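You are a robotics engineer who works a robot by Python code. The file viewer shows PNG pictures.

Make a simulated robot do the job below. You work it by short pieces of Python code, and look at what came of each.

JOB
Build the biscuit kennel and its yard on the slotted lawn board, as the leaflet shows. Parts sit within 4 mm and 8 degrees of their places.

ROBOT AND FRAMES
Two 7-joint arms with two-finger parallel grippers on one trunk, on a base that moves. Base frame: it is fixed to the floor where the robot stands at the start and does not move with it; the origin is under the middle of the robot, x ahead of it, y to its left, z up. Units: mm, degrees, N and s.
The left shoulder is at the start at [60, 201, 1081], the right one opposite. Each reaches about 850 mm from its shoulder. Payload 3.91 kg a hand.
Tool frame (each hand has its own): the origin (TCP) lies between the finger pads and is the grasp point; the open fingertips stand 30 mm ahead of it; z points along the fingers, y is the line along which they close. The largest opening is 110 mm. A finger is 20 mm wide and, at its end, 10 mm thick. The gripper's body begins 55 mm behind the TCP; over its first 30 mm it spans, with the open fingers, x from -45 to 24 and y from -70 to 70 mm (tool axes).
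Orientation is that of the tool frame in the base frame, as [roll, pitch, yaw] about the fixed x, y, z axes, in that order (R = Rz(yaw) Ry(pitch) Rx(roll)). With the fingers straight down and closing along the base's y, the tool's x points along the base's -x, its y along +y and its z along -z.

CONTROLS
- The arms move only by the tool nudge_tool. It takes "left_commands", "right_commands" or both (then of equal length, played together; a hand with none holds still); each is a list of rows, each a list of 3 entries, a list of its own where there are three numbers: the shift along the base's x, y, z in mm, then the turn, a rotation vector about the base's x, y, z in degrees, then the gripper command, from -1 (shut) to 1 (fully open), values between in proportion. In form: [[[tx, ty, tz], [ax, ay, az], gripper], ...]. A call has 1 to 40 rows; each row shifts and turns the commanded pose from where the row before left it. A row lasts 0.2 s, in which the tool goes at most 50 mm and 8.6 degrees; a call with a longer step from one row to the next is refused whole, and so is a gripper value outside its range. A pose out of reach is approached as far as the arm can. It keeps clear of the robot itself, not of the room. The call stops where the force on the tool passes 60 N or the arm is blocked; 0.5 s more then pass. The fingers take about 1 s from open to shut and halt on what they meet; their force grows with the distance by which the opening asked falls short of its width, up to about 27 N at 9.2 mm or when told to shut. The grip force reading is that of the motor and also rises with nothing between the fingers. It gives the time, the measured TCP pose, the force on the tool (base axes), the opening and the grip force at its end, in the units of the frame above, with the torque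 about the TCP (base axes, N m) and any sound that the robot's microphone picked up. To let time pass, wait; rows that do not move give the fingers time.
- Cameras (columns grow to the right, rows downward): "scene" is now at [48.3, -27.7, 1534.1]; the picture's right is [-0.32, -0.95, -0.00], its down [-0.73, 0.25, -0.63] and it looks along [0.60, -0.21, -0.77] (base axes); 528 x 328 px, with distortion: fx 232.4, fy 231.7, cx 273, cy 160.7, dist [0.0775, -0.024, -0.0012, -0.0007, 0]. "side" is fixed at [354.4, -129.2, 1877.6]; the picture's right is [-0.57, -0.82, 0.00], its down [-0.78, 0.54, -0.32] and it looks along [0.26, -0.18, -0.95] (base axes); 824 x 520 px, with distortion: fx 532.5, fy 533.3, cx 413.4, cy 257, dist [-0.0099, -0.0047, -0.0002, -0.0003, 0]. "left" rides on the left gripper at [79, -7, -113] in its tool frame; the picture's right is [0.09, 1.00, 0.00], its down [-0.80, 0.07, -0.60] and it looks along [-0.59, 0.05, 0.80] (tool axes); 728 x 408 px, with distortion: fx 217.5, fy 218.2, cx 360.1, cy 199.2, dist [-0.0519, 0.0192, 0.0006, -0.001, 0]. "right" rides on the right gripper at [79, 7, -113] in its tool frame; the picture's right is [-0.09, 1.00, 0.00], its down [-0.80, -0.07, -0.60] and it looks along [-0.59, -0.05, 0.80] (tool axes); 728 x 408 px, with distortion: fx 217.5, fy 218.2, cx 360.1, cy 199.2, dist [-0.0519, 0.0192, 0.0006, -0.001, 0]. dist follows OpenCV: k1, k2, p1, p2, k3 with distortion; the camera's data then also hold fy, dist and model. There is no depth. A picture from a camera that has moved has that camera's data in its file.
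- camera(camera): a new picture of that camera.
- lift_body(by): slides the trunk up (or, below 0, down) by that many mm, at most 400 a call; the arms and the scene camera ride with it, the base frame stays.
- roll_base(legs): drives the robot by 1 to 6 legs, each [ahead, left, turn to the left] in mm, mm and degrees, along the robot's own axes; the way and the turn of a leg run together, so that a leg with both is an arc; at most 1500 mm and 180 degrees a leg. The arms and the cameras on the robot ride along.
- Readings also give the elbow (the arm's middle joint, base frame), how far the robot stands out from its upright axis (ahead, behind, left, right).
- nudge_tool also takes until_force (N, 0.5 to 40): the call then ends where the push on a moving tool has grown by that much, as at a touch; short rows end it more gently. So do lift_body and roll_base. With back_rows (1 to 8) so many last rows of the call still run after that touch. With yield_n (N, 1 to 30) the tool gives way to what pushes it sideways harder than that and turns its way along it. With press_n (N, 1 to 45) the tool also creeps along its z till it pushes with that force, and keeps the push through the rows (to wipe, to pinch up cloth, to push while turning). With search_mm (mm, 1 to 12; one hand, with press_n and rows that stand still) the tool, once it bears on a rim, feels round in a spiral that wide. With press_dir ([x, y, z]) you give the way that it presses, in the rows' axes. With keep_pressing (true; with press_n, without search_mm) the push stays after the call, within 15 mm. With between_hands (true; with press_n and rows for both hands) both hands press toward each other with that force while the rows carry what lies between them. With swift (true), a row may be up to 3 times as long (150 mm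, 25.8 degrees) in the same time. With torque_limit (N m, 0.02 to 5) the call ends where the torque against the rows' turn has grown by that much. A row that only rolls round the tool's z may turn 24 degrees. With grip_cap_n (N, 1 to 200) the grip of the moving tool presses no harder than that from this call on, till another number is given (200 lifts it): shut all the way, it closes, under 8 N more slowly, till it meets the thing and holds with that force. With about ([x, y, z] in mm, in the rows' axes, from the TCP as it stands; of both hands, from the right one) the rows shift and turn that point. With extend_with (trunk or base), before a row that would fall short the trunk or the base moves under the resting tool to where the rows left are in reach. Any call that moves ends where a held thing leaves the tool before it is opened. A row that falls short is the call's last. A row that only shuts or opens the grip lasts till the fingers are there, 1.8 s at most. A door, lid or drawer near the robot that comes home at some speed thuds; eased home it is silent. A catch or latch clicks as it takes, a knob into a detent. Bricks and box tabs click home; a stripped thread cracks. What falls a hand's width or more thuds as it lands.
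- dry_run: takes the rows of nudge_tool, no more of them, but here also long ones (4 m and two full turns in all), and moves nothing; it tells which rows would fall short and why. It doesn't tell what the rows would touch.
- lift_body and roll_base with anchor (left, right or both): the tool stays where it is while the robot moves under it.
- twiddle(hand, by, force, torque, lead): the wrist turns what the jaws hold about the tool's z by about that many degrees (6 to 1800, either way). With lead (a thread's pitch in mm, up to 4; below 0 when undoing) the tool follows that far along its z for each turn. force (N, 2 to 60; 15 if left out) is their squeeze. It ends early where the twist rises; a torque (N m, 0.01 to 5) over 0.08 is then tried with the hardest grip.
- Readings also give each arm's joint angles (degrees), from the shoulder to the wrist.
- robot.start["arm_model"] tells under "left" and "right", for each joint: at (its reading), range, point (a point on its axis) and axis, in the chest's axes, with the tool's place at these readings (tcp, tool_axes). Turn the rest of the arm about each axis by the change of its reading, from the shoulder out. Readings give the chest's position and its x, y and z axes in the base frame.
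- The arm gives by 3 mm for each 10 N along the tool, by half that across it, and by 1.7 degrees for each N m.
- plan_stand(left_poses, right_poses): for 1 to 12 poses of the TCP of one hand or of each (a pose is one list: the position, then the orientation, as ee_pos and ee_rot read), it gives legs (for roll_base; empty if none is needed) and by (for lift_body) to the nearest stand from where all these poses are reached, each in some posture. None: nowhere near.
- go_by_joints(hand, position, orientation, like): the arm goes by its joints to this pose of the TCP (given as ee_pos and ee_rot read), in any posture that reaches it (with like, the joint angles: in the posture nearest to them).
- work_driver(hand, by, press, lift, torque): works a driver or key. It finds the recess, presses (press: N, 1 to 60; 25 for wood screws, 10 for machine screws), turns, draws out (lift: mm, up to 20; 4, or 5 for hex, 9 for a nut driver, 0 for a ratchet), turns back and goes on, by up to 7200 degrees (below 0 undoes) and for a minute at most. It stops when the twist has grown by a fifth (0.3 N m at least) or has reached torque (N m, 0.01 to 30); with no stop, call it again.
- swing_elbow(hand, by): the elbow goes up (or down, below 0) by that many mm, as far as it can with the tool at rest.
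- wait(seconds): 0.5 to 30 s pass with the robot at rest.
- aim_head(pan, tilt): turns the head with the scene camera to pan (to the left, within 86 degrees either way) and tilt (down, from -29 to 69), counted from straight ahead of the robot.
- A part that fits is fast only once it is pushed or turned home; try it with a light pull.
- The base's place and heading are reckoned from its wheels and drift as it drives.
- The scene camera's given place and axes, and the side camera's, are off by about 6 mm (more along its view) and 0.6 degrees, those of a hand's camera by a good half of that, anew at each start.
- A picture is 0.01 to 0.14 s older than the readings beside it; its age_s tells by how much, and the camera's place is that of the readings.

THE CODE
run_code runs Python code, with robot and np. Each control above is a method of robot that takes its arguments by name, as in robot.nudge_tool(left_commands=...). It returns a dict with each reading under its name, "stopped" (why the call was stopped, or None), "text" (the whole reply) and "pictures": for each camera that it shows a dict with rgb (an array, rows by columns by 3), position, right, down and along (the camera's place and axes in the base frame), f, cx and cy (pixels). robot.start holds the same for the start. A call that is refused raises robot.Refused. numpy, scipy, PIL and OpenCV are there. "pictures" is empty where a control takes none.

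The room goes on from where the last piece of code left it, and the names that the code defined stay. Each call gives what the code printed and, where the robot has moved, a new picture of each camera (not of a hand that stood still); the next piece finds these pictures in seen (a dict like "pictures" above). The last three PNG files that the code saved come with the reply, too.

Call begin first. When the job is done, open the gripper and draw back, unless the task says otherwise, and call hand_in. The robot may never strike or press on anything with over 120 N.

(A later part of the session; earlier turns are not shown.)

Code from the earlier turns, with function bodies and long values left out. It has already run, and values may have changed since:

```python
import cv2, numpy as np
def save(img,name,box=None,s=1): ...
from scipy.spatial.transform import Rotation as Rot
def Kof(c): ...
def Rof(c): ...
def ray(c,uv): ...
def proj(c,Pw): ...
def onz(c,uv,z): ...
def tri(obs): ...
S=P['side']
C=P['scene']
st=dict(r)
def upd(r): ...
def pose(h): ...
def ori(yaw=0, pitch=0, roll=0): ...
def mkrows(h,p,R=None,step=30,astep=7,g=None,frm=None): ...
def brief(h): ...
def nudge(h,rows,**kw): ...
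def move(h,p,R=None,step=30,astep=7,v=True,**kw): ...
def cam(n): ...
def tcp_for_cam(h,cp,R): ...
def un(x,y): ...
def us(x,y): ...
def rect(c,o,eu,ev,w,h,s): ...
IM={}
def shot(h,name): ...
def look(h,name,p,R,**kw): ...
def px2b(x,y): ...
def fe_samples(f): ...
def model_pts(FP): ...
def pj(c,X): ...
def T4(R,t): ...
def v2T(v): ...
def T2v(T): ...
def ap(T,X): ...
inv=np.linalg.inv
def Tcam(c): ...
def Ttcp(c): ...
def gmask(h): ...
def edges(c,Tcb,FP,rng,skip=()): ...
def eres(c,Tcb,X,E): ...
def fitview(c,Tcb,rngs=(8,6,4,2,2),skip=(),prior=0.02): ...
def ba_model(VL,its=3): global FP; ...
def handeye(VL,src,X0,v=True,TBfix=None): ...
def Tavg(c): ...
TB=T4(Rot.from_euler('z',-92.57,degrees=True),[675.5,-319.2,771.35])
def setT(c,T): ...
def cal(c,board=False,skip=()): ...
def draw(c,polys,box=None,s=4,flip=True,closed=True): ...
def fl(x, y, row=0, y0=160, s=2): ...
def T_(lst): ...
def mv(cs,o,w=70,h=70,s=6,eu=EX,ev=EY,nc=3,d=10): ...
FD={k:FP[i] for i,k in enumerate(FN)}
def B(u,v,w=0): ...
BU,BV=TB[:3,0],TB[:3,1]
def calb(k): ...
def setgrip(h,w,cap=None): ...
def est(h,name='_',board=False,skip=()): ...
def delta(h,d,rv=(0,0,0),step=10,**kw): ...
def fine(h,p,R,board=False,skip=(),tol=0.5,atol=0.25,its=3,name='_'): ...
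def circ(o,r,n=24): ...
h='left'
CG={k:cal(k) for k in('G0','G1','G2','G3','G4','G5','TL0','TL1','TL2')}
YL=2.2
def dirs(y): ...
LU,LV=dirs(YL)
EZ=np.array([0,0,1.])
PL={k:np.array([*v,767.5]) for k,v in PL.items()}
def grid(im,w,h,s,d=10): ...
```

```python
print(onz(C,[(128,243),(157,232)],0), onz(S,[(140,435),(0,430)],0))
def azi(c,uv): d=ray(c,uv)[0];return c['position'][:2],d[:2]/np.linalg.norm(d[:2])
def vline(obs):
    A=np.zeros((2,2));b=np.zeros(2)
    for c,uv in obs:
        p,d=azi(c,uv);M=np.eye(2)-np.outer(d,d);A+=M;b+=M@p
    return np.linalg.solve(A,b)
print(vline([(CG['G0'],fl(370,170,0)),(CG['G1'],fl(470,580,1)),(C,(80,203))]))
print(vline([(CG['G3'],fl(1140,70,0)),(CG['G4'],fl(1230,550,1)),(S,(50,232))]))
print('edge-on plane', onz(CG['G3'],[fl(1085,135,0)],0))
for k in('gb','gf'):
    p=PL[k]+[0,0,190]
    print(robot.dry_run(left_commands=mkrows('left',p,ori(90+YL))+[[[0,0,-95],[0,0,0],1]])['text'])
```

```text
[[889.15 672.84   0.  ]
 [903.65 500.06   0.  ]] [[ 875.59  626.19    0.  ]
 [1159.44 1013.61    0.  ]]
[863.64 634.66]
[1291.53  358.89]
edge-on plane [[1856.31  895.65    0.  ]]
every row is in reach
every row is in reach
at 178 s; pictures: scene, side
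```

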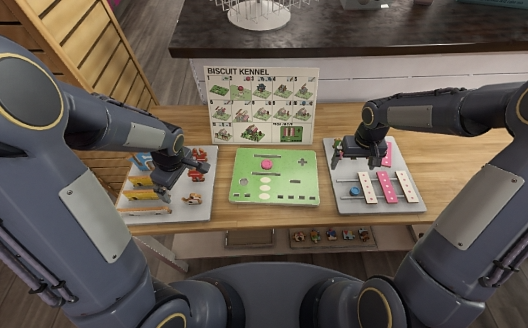

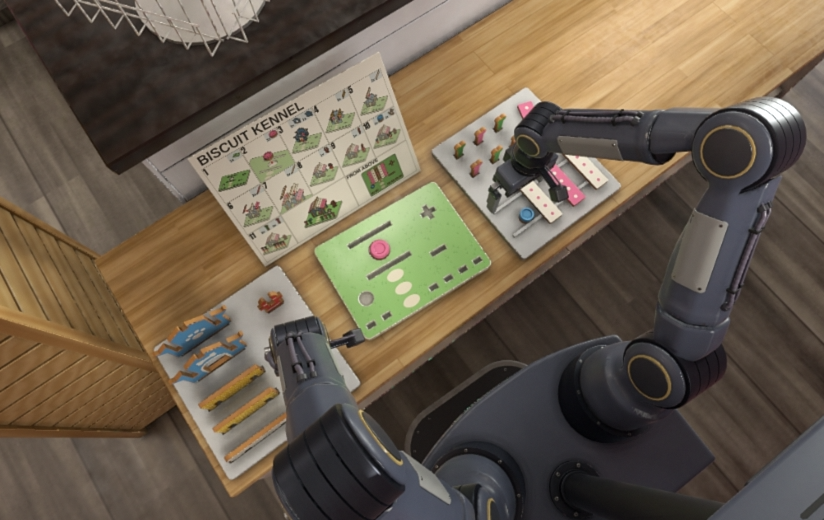

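```python
h='left'
Rg=ori(90+YL)
pg=PL['gb']-1.0*LU
move(h,np.array([640,20,970.]),Rg)
setgrip(h,36)
move(h,pg+[0,0,190],Rg)
move(h,pg+[0,0,160],Rg,step=10)
c=fine(h,pg+[0,0,160],Rg,tol=.7,atol=.5,its=1,name='gb0')
print(brief(h),st['left_joint angles'])
def gable_poly():
    half=[(0,104),(6,104),(6,117),(38,95),(38,31),(50,31),(50,86.5),(70,72.5),(74,79),(79,75),(63,58),(63,2),(54,2),(54,-10),(0,-10)]
    return np.array(half+[(-a,b) for a,b in half[::-1]],float)
GP=gable_poly()
def plate(o,eu,ev,poly,t=10): return [o+poly[:,:1]*eu+poly[:,1:]*np.cross(eu,ev)+s*t/2*ev for s in(-1,1)]
save(draw(c,plate(pg,LU,LV,GP),(290,40,440,240),6),'a.png')
```

```text
left p=[640.2  21.5 968. ] rot=[179.9  -0.3 -87.8] F=[-0.1 -0.4  0.3] T=[-0.02, 0.02, 0.0] open=110.0 gf=0.1 err [ 0.2  1.5 -2. ]
left p=[764.5 123.7 957.1] rot=[179.9   0.2 -87.7] F=[-0.8  0.3  0.3] T=[0.01, 0.0, 0.03] open=36.2 gf=0.1 err [ 0.54  0.   -0.4 ]
left p=[764.2 122.9 927.5] rot=[179.9   0.3 -87.6] F=[ 0.7 -0.2 -0.2] T=[0.0, 0.03, 0.04] open=36.2 gf=0.0 err [ 0.24 -0.8   0.  ]
  fine err [-0.37 -0.46  0.47] [0.26 0.09 0.08]
left p=[764.3 123.  927.8] rot=[179.9   0.3 -87.6] F=[ 0.9 -0.1  0.1] T=[-0.01, 0.01, -0.04] open=36.2 gf=0.2 [10.4, 55.1, -23.2, 50.0, 0.3, 69.1, 69.6]
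at 184 s; pictures: scene, left, side, a.png
```

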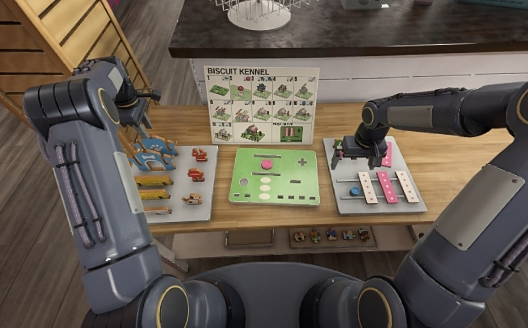

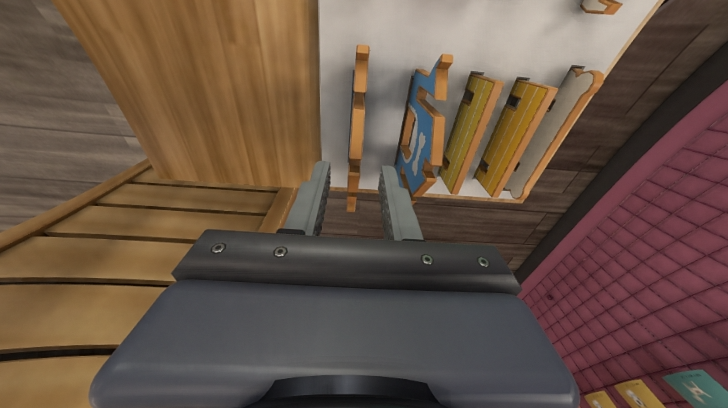

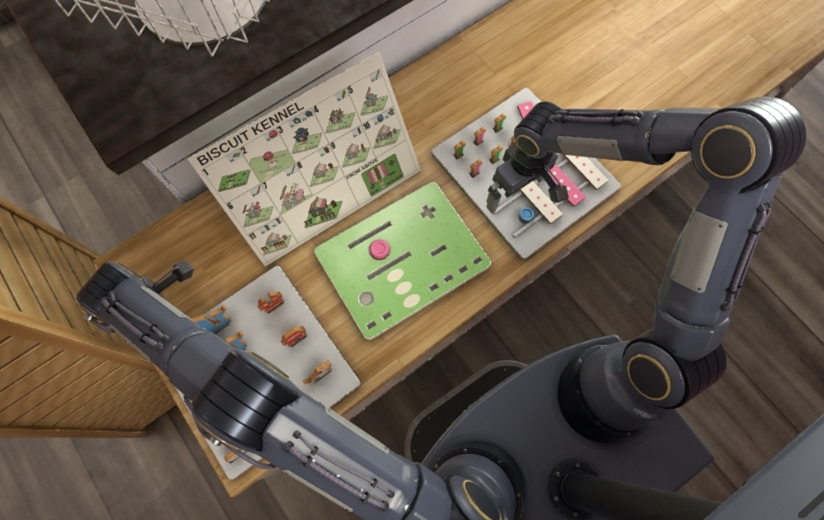

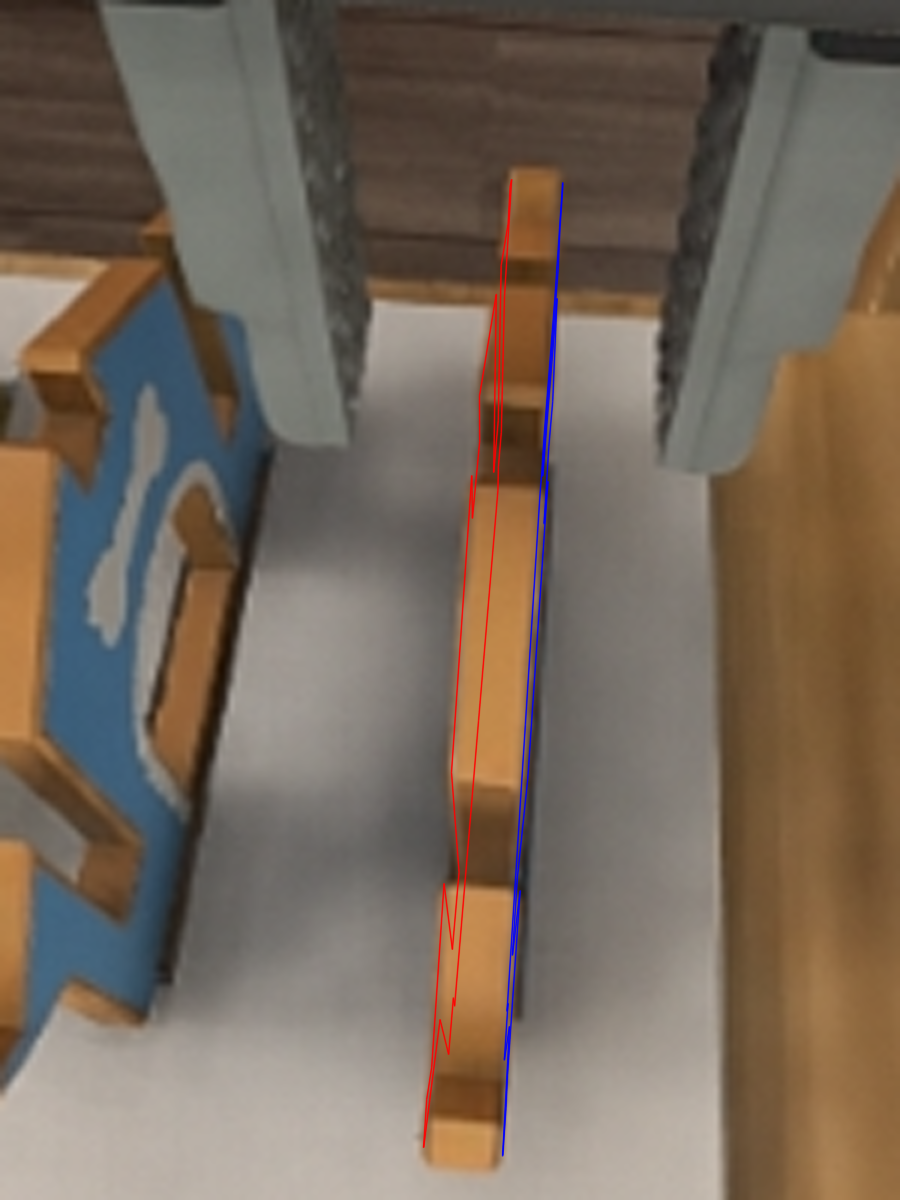

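```python
r=delta(h,[0.2,0.4,-65],step=5,until_force=5);print(brief(h))
setgrip(h,0,cap=15);c=est(h,'gbgrip');print(brief(h),c['Tt'][:3,3]-pg)
TG=c['Tt'].copy()
r=delta(h,[0,0,25],step=3,until_force=8);print(brief(h))
r=delta(h,[0,0,15],step=5);c=est(h,'gbup');print(brief(h))
Tp=inv(TG)@T4(np.c_[LU,LV,EZ],pg)   # part frame in the tool frame
print(Tp)
def partpolys(T,poly,t=10): return plate(T[:3,3],T[:3,0],T[:3,1],poly,t)
save(draw(c,partpolys(c['Tt']@Tp,GP),(300,0,430,260),5),'a.png')
```

```text
left p=[763.4 123.1 865. ] rot=[180.    0.3 -87.6] F=[ 0.4  0.1 -0.5] T=[-0.02, -0.02, -0.02] open=36.2 gf=0.1
left p=[763.3 123.  864.9] rot=[179.9   0.2 -87.6] F=[-0.8 -0.4  2.2] T=[0.04, 0.04, 0.01] open=9.8 gf=16.5 [-1.36 -1.4  97.12]
left p=[763.8 122.8 890.2] rot=[179.9   0.2 -87.6] F=[ 0.6 -0.8 -0.4] T=[0.01, -0.03, -0.02] open=9.8 gf=16.7
left p=[764.1 122.1 904.3] rot=[179.9   0.2 -87.6] F=[ 0.8  0.4 -1.8] T=[0.02, 0.02, 0.01] open=9.8 gf=17.1
[[ 1.    0.   -0.   -1.04]
 [ 0.   -1.    0.   -1.57]
 [-0.   -0.   -1.   97.12]
 [ 0.    0.    0.    1.  ]]
at 194 s; pictures: scene, left, side, a.png
```

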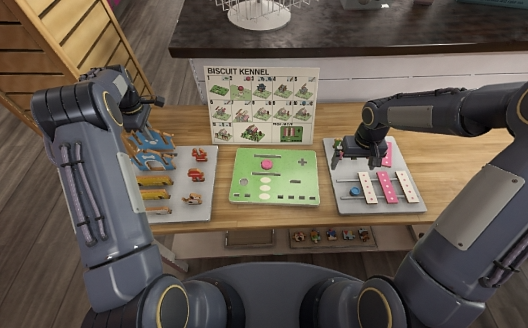

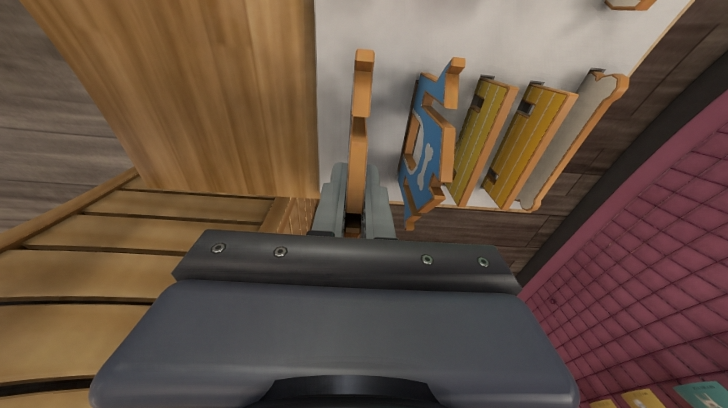

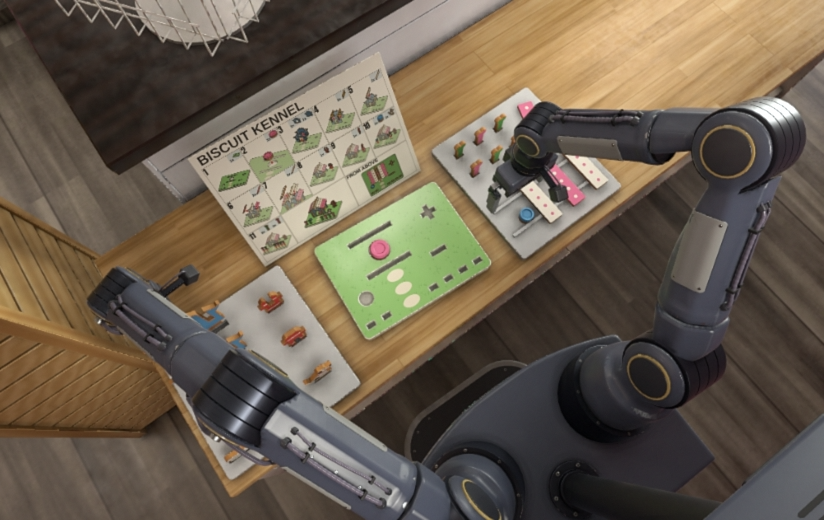

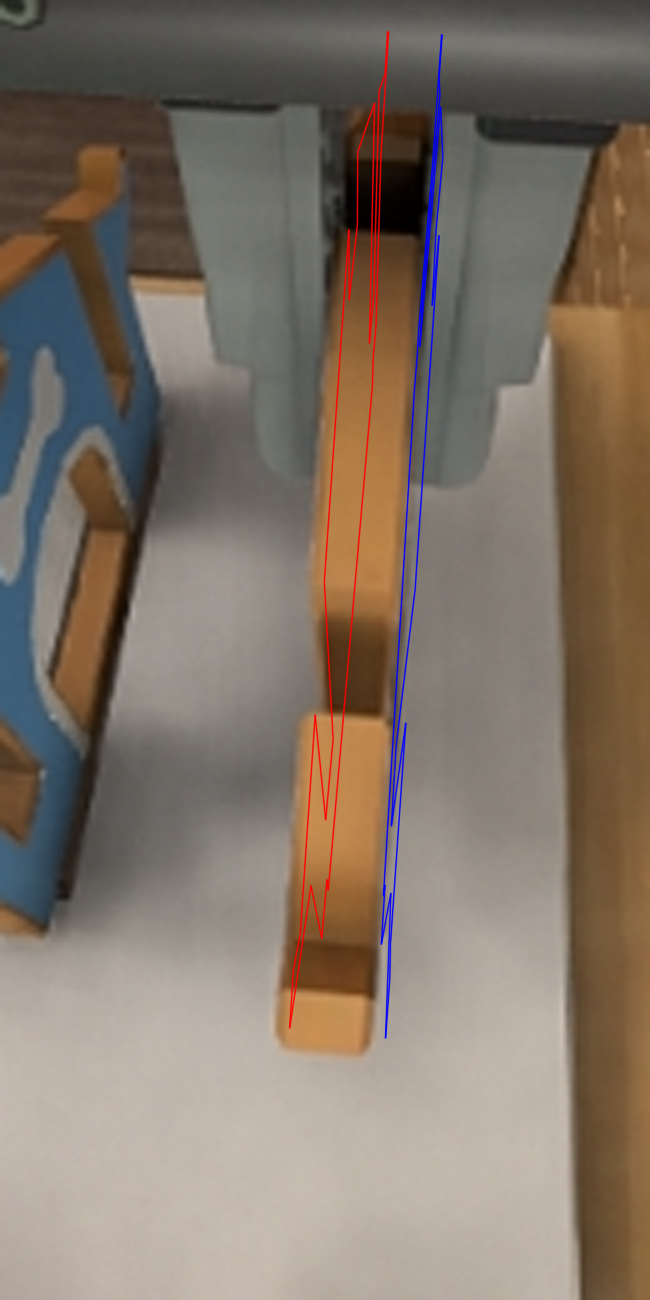

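```python
Tp=T4(np.diag([1.,-1,-1]),[-1.0,0,97.1]); Tp[:3,:3]=Tp[:3,:3]
move(h,np.array([764,122,970.]),Rg,step=15)
Tgoal=TB@T4(np.eye(3),[FD['back'][0],FD['back'][1],0])
def tool_for(Tpart,Tp):
    T=Tpart@inv(Tp);return T[:3,3].copy(),Rot.from_matrix(T[:3,:3])
pt,Rt=tool_for(Tgoal,Tp)
move(h,np.array([pt[0],pt[1],970.]),Rt,step=20)
move(h,pt+[0,0,22],Rt,step=10)
Ro=ori(15,45);po=tcp_for_cam('right',[490,-360,910],Ro);print(po)
print(robot.dry_run(right_commands=mkrows('right',po,Ro))['text'])
```

```text
left p=[762.7 122.8 969.5] rot=[179.9  -0.4 -88.1] F=[ 0.7 -0.3 -0.8] T=[0.0, 0.03, 0.0] open=9.8 gf=16.7 err [-1.3  0.8 -0.5]
left p=[ 759.8 -290.   970.3] rot=[-179.7    0.4  -92.6] F=[ 0.5  0.9 -2.1] T=[-0.02, 0.01, 0.01] open=9.8 gf=16.7 err [ 0.35 -1.51  0.3 ]
left p=[ 760.5 -287.7  889.4] rot=[179.6  -0.1 -92.5] F=[ 0.5 -0.1 -1.7] T=[-0.02, -0.01, -0.01] open=9.8 gf=16.4 err [ 1.05  0.79 -1.05]
[ 622.95 -331.62  885.96]
every row is in reach
at 203 s; pictures: scene, left, side
```

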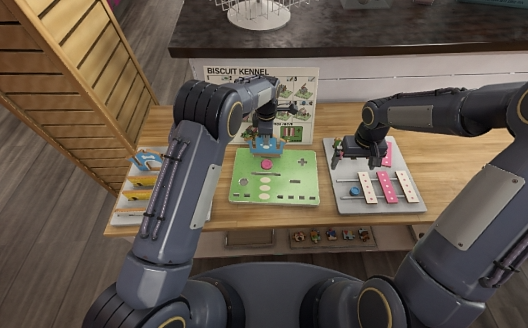

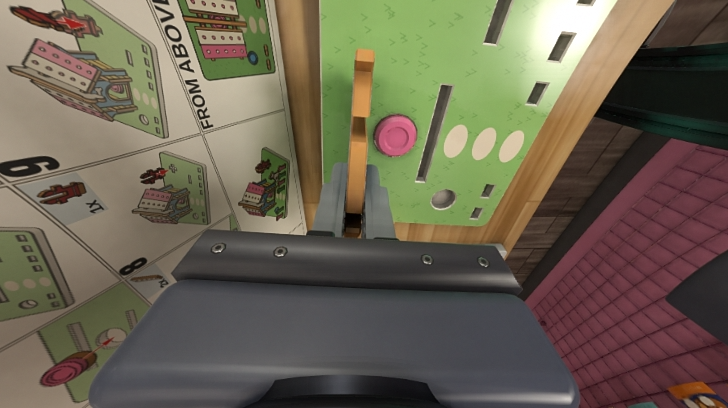

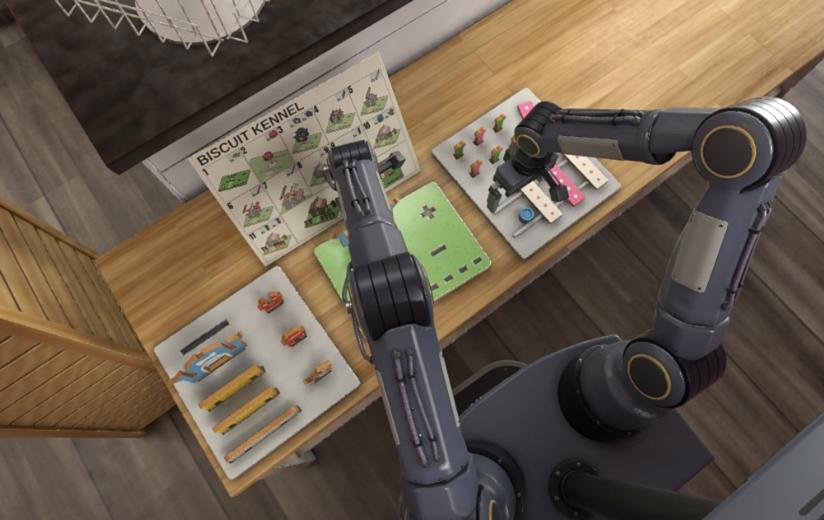

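```python
Ro=ori(15,45);po=tcp_for_cam('right',[480,-360,910],Ro)
move('right',po,Ro)
cl=fine(h,pt+[0,0,20],Rt,board=True,skip=('cush','back'),its=1,atol=.4)
cr=est('right','obs1',True,('cush','back'))
Tpart=cl['Tt']@Tp
print(T2v(inv(Tgoal)@Tpart))
save(draw(cr,partpolys(Tpart,GP)[:1],s=6),'a.png')
save(mv([cr],ap(Tpart,[0,-5,50]),180,160,7,BU,EZ,nc=1),'b.png')
```

```text
right p=[ 612.5 -333.1  884.4] rot=[-180.    44.7 -165.1] F=[0.7 0.  0.5] T=[-0.01, -0.01, 0.01] open=110.1 gf=0.1 err [-0.45 -1.48 -1.56]
pnp n 274 e 0.1 shift [-0.43  0.57  0.18] [ 0.18 -0.19 -0.02]
  fine err [0.49 2.07 1.75] [-0.04  0.16 -0.1 ]
pnp n 272 e 0.12 shift [0.58 0.48 0.27] [ 0.02 -0.12  0.01]
  fine err [-0.55 -0.29  0.12] [-0.17 -0.23  0.44]
pnp n 324 e 0.16 shift [-0.53 -0.18  0.42] [-0.   -0.07 -0.04]
[ 0.24 -0.16  0.44  0.57 -0.13 20.12]
at 207 s; pictures: scene, right, side, a.png, b.png
```

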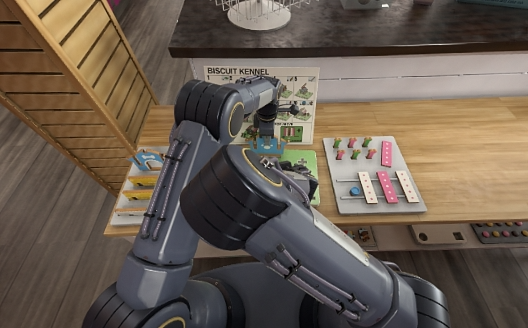

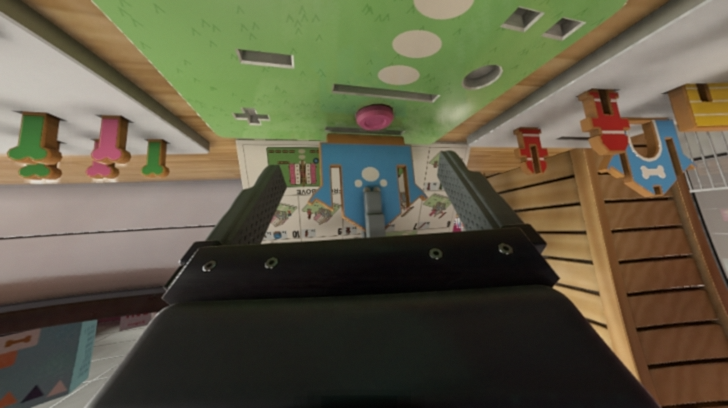

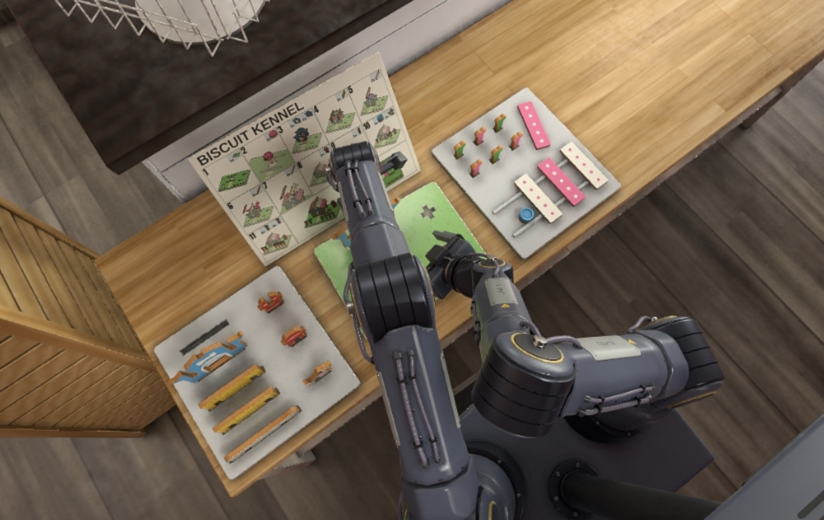

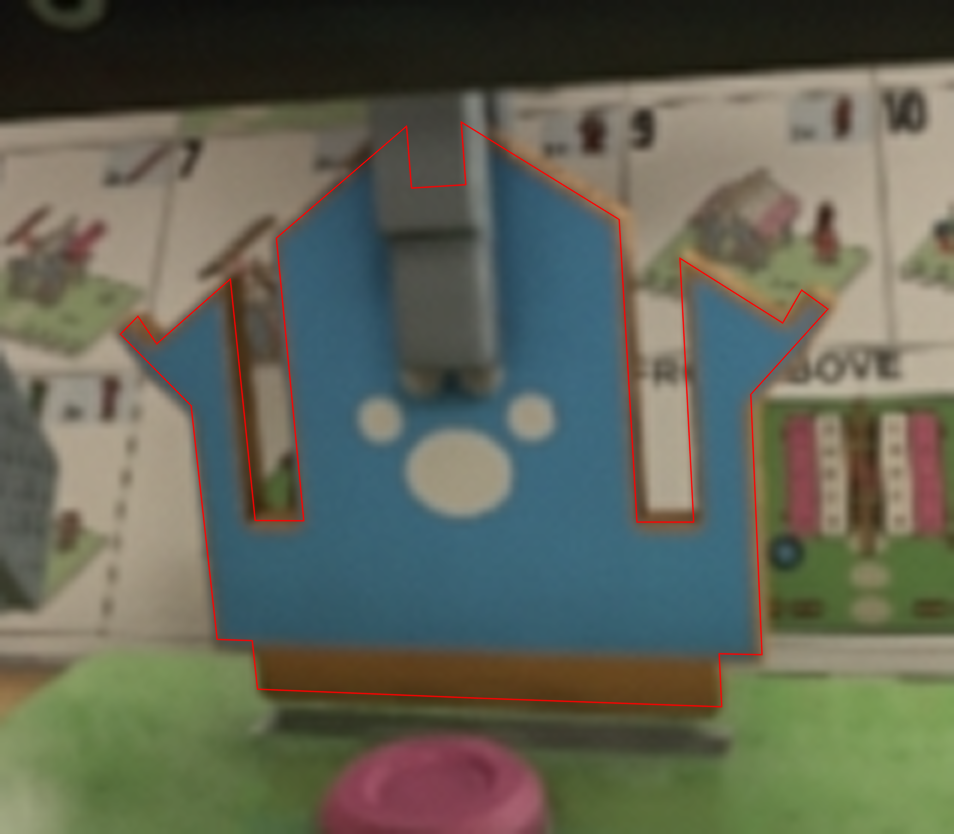

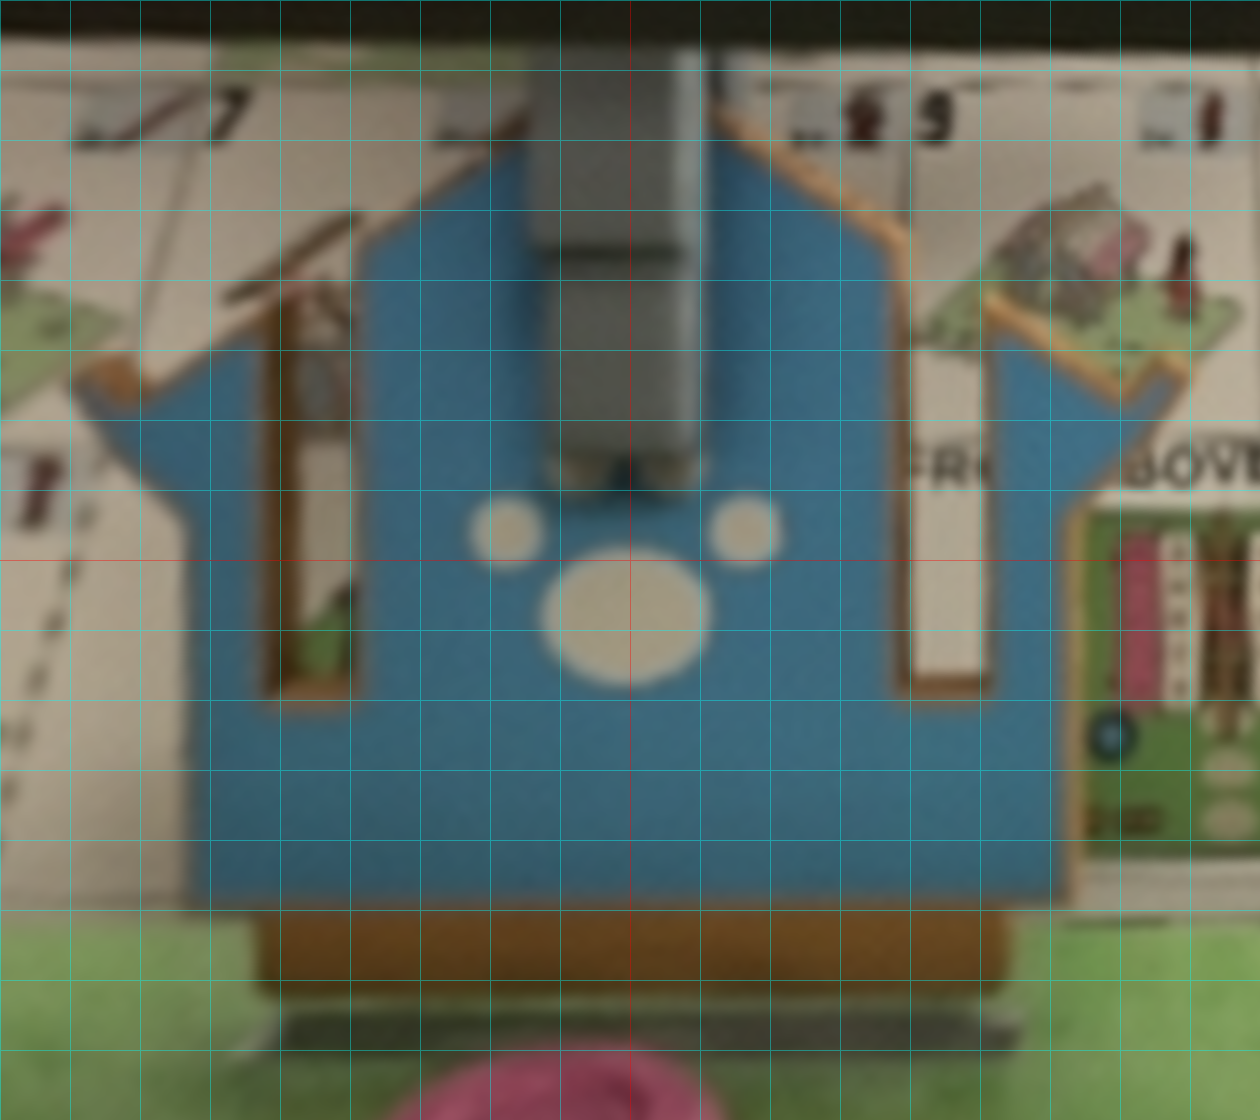

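```python
def rep(h,Tp,Tgoal,skip,name='_'):
    c=est(h,name,True,skip);e=T2v(inv(Tgoal)@c['Tt']@Tp);print('part err (rot,uvw)',e,brief(h));return c,e
SK=('cush','back')
r=delta(h,[0,0.2,-6],[0,0,-0.3],step=2,until_force=4)
c,e=rep(h,Tp,Tgoal,SK)
r=delta(h,[0,0,-e[5]-2],step=2,until_force=4)
c,e=rep(h,Tp,Tgoal,SK)
cr=est('right','obs1',True,SK)
save(draw(cr,partpolys(Tgoal,GP)[:1],s=6),'a.png')
```

```text
pnp n 267 e 0.1 shift [ 0.22 -0.09  0.28] [ 0.07 -0.11  0.02]
part err (rot,uvw) [ 0.19 -0.1  -0.07 -0.02 -0.62 13.64] left p=[ 758.1 -288.3  881.8] rot=[-179.9   -0.2  -92.6] F=[-0.2 -0.2 -0.2] T=[-0.01, 0.03, -0.01] open=9.8 gf=16.9
STOPPED: stopped in row 8 (left hand): the force on the tool changed by as much as was asked; the commanded pose now lies on the row's line, as far along as the tool got
pnp n 249 e 0.11 shift [ 0.32 -0.4   1.24] [ 0.03 -0.23  0.02]
part err (rot,uvw) [ 0.34 -0.04 -0.09  0.66 -0.31  1.25] left p=[ 758.6 -288.7  868.1] rot=[-179.9   -0.1  -92.6] F=[ 0.  -0.8 -1.1] T=[0.03, -0.01, -0.02] open=9.8 gf=17.1
pnp n 323 e 0.14 shift [-0.6  -0.17  0.43] [-0.01 -0.07 -0.05]
at 212 s; pictures: scene, left, side, a.png
```

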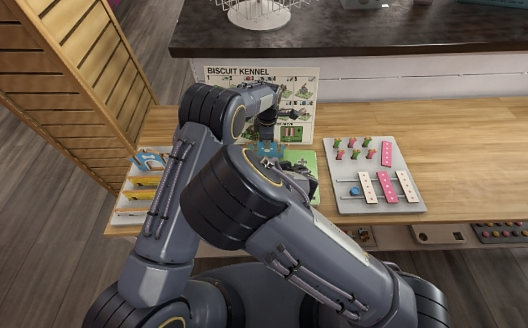

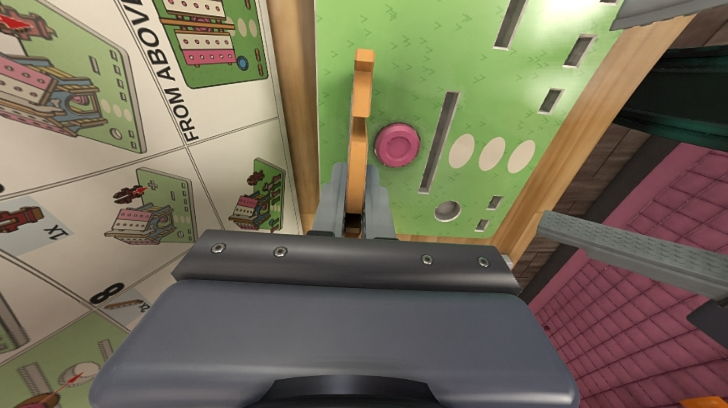

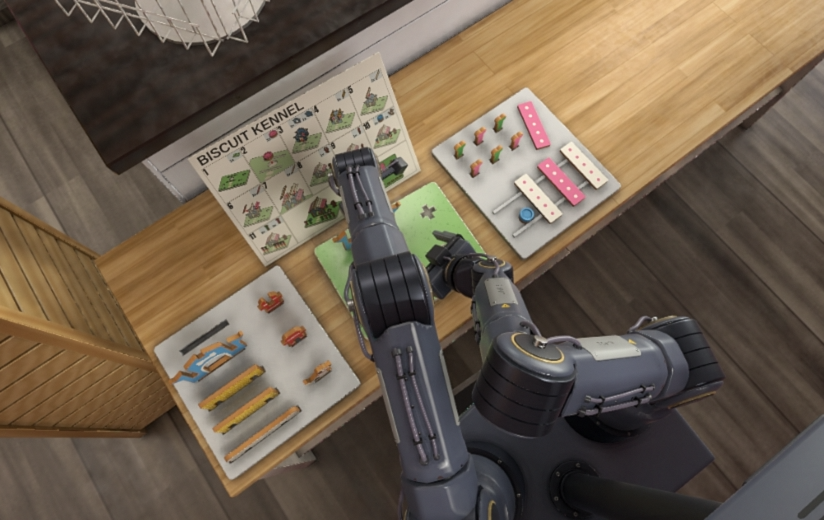

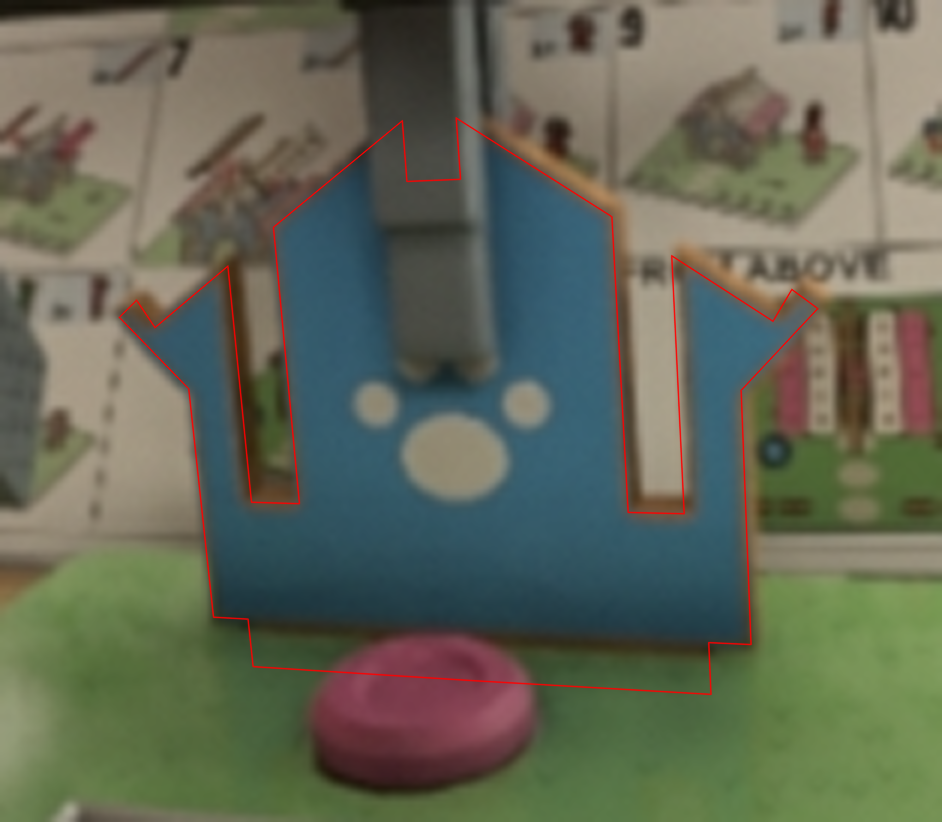

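```python
setgrip(h,36);delta(h,[0,0,85],step=10)
cr=est('right','gbdone',True,SK)
save(draw(cr,partpolys(Tgoal,GP)[:1],s=6),'a.png')
move('right',np.array([600,-600,950.]),ori(0));print(st['right_joint angles'],st['right_elbow'])
pg=PL['gf']-1.0*LU
move(h,pg+[0,0,190],Rg)
move(h,pg+[0,0,160],Rg,step=10)
c=fine(h,pg+[0,0,160],Rg,tol=.7,atol=.5,its=1,name='gf0')
save(draw(c,plate(pg,LU,LV,GP),(290,40,440,240),6),'b.png')
```

```text
pnp n 323 e 0.16 shift [-0.6  -0.19  0.45] [-0.   -0.07 -0.05]
right p=[ 600.4 -598.4  950.1] rot=[-179.9   -0.3  180. ] F=[0.1 0.2 1.2] T=[0.02, 0.02, 0.0] open=110.1 gf=0.0 err [0.4 1.6 0.1]
[14.1, 25.9, 6.8, 104.6, -30.2, 50.8, 11.2] [357.6, -642.5, 1352.3]
left p=[699.5 122.8 957.7] rot=[179.9  -0.4 -88.2] F=[ 0.2 -0.3  0. ] T=[0.01, 0.01, 0.0] open=35.9 gf=0.1 err [1.84 1.9  0.2 ]
left p=[695.8 120.9 926.5] rot=[179.8   0.3 -87.7] F=[-0.6 -0.5 -0.9] T=[-0.03, -0.02, 0.02] open=35.9 gf=0.1 err [-1.86  0.   -1.  ]
  fine err [-1.41 -0.65 -0.48] [0.25 0.18 0.16]
  fine err [0.24 0.4  0.69] [ 0.19 -0.34  0.22]
at 225 s; pictures: scene, right, left, side, a.png, b.png
```

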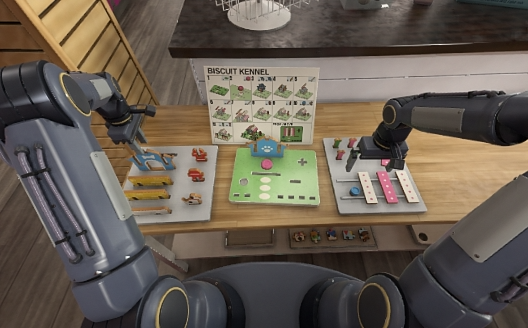

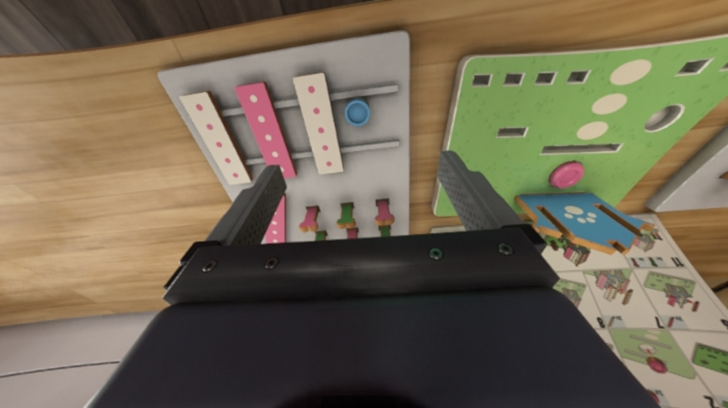

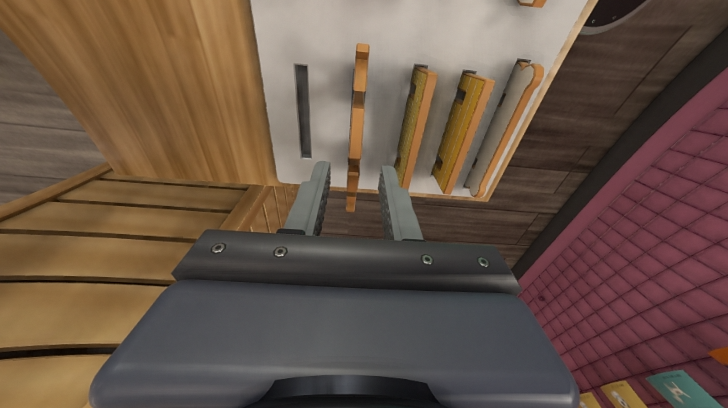

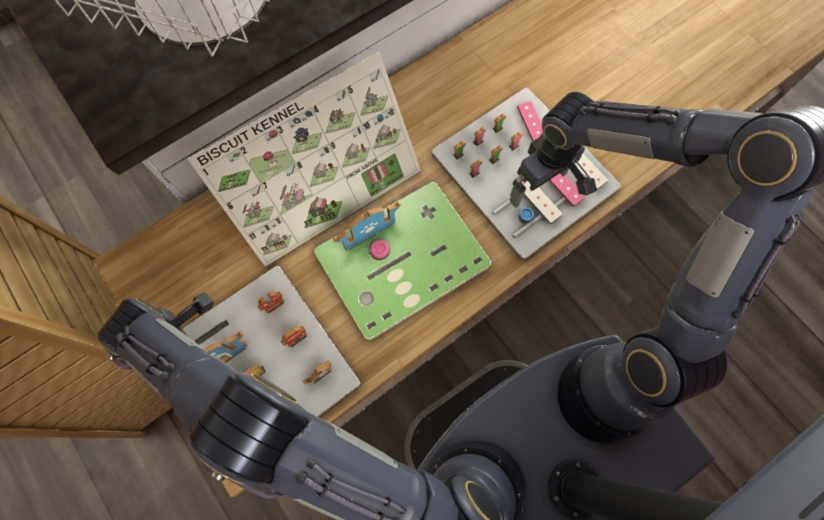

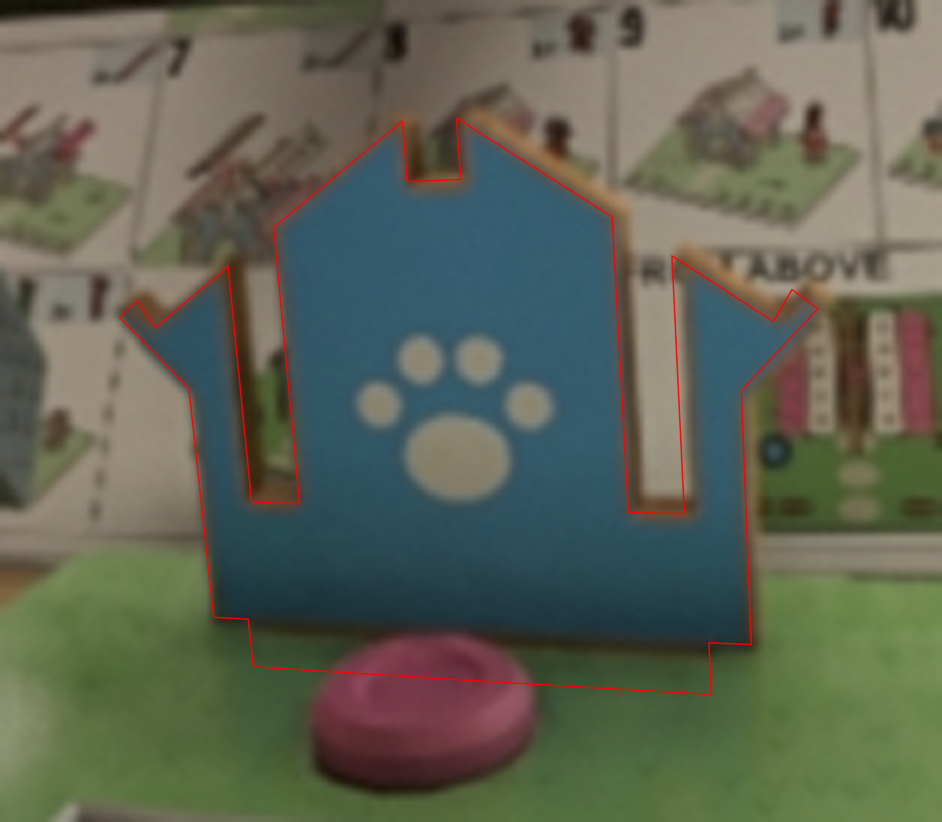

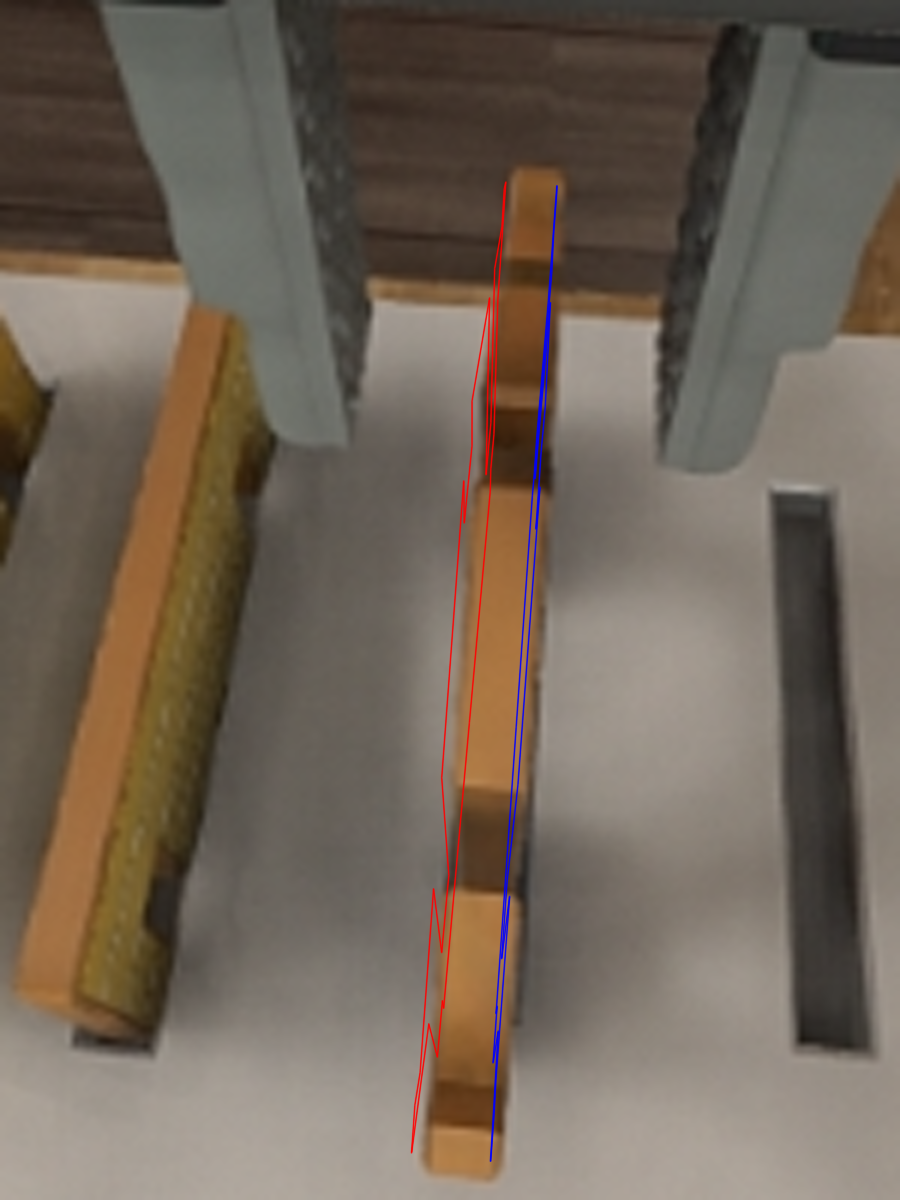

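```python
r=delta(h,[1.2,0,-65],step=5,until_force=5);print(brief(h))
setgrip(h,0,cap=15);c=est(h,'gfgrip');print(brief(h),c['Tt'][:3,3]-pg)
TG=c['Tt'].copy()
r=delta(h,[0,0,25],step=3,until_force=8);print(brief(h))
r=delta(h,[0,0,15],step=5);c=est(h,'gfup');print(brief(h))
Tp2=inv(TG)@T4(np.c_[LU,LV,EZ],pg);print(Tp2)
Tp2=T4(np.diag([1.,-1,-1]),[Tp2[0,3],0,Tp2[2,3]])
c1=cal('gbup')
save(np.hstack([draw(c1,partpolys(c1['Tt']@Tp,GP),(330,30,400,240),6),draw(c,partpolys(c['Tt']@Tp2,GP),(330,30,400,240),6)]),'a.png')
```

```text
left p=[700.2 122.4 864.5] rot=[-179.6    0.2  -87.6] F=[-0.6  0.2 -1. ] T=[0.0, 0.0, 0.0] open=35.9 gf=0.0
left p=[700.1 122.5 864. ] rot=[-179.9    0.1  -87.5] F=[0.1 0.4 0.3] T=[0.03, -0.01, -0.01] open=10.0 gf=16.4 [ 1.29  1.01 96.57]
left p=[700.7 121.7 889.7] rot=[-179.8    0.2  -87.5] F=[ 1.2  1.  -0.8] T=[-0.01, 0.0, -0.01] open=10.0 gf=16.6
left p=[698.8 122.  904.6] rot=[-179.9    0.1  -87.5] F=[-0.1 -1.  -1.4] T=[-0.03, 0.0, 0.02] open=10.0 gf=16.5
[[ 1.    0.   -0.    1.18]
 [ 0.   -1.   -0.    1.48]
 [-0.    0.   -1.   96.57]
 [ 0.    0.    0.    1.  ]]
at 235 s; pictures: scene, left, side, a.png
```

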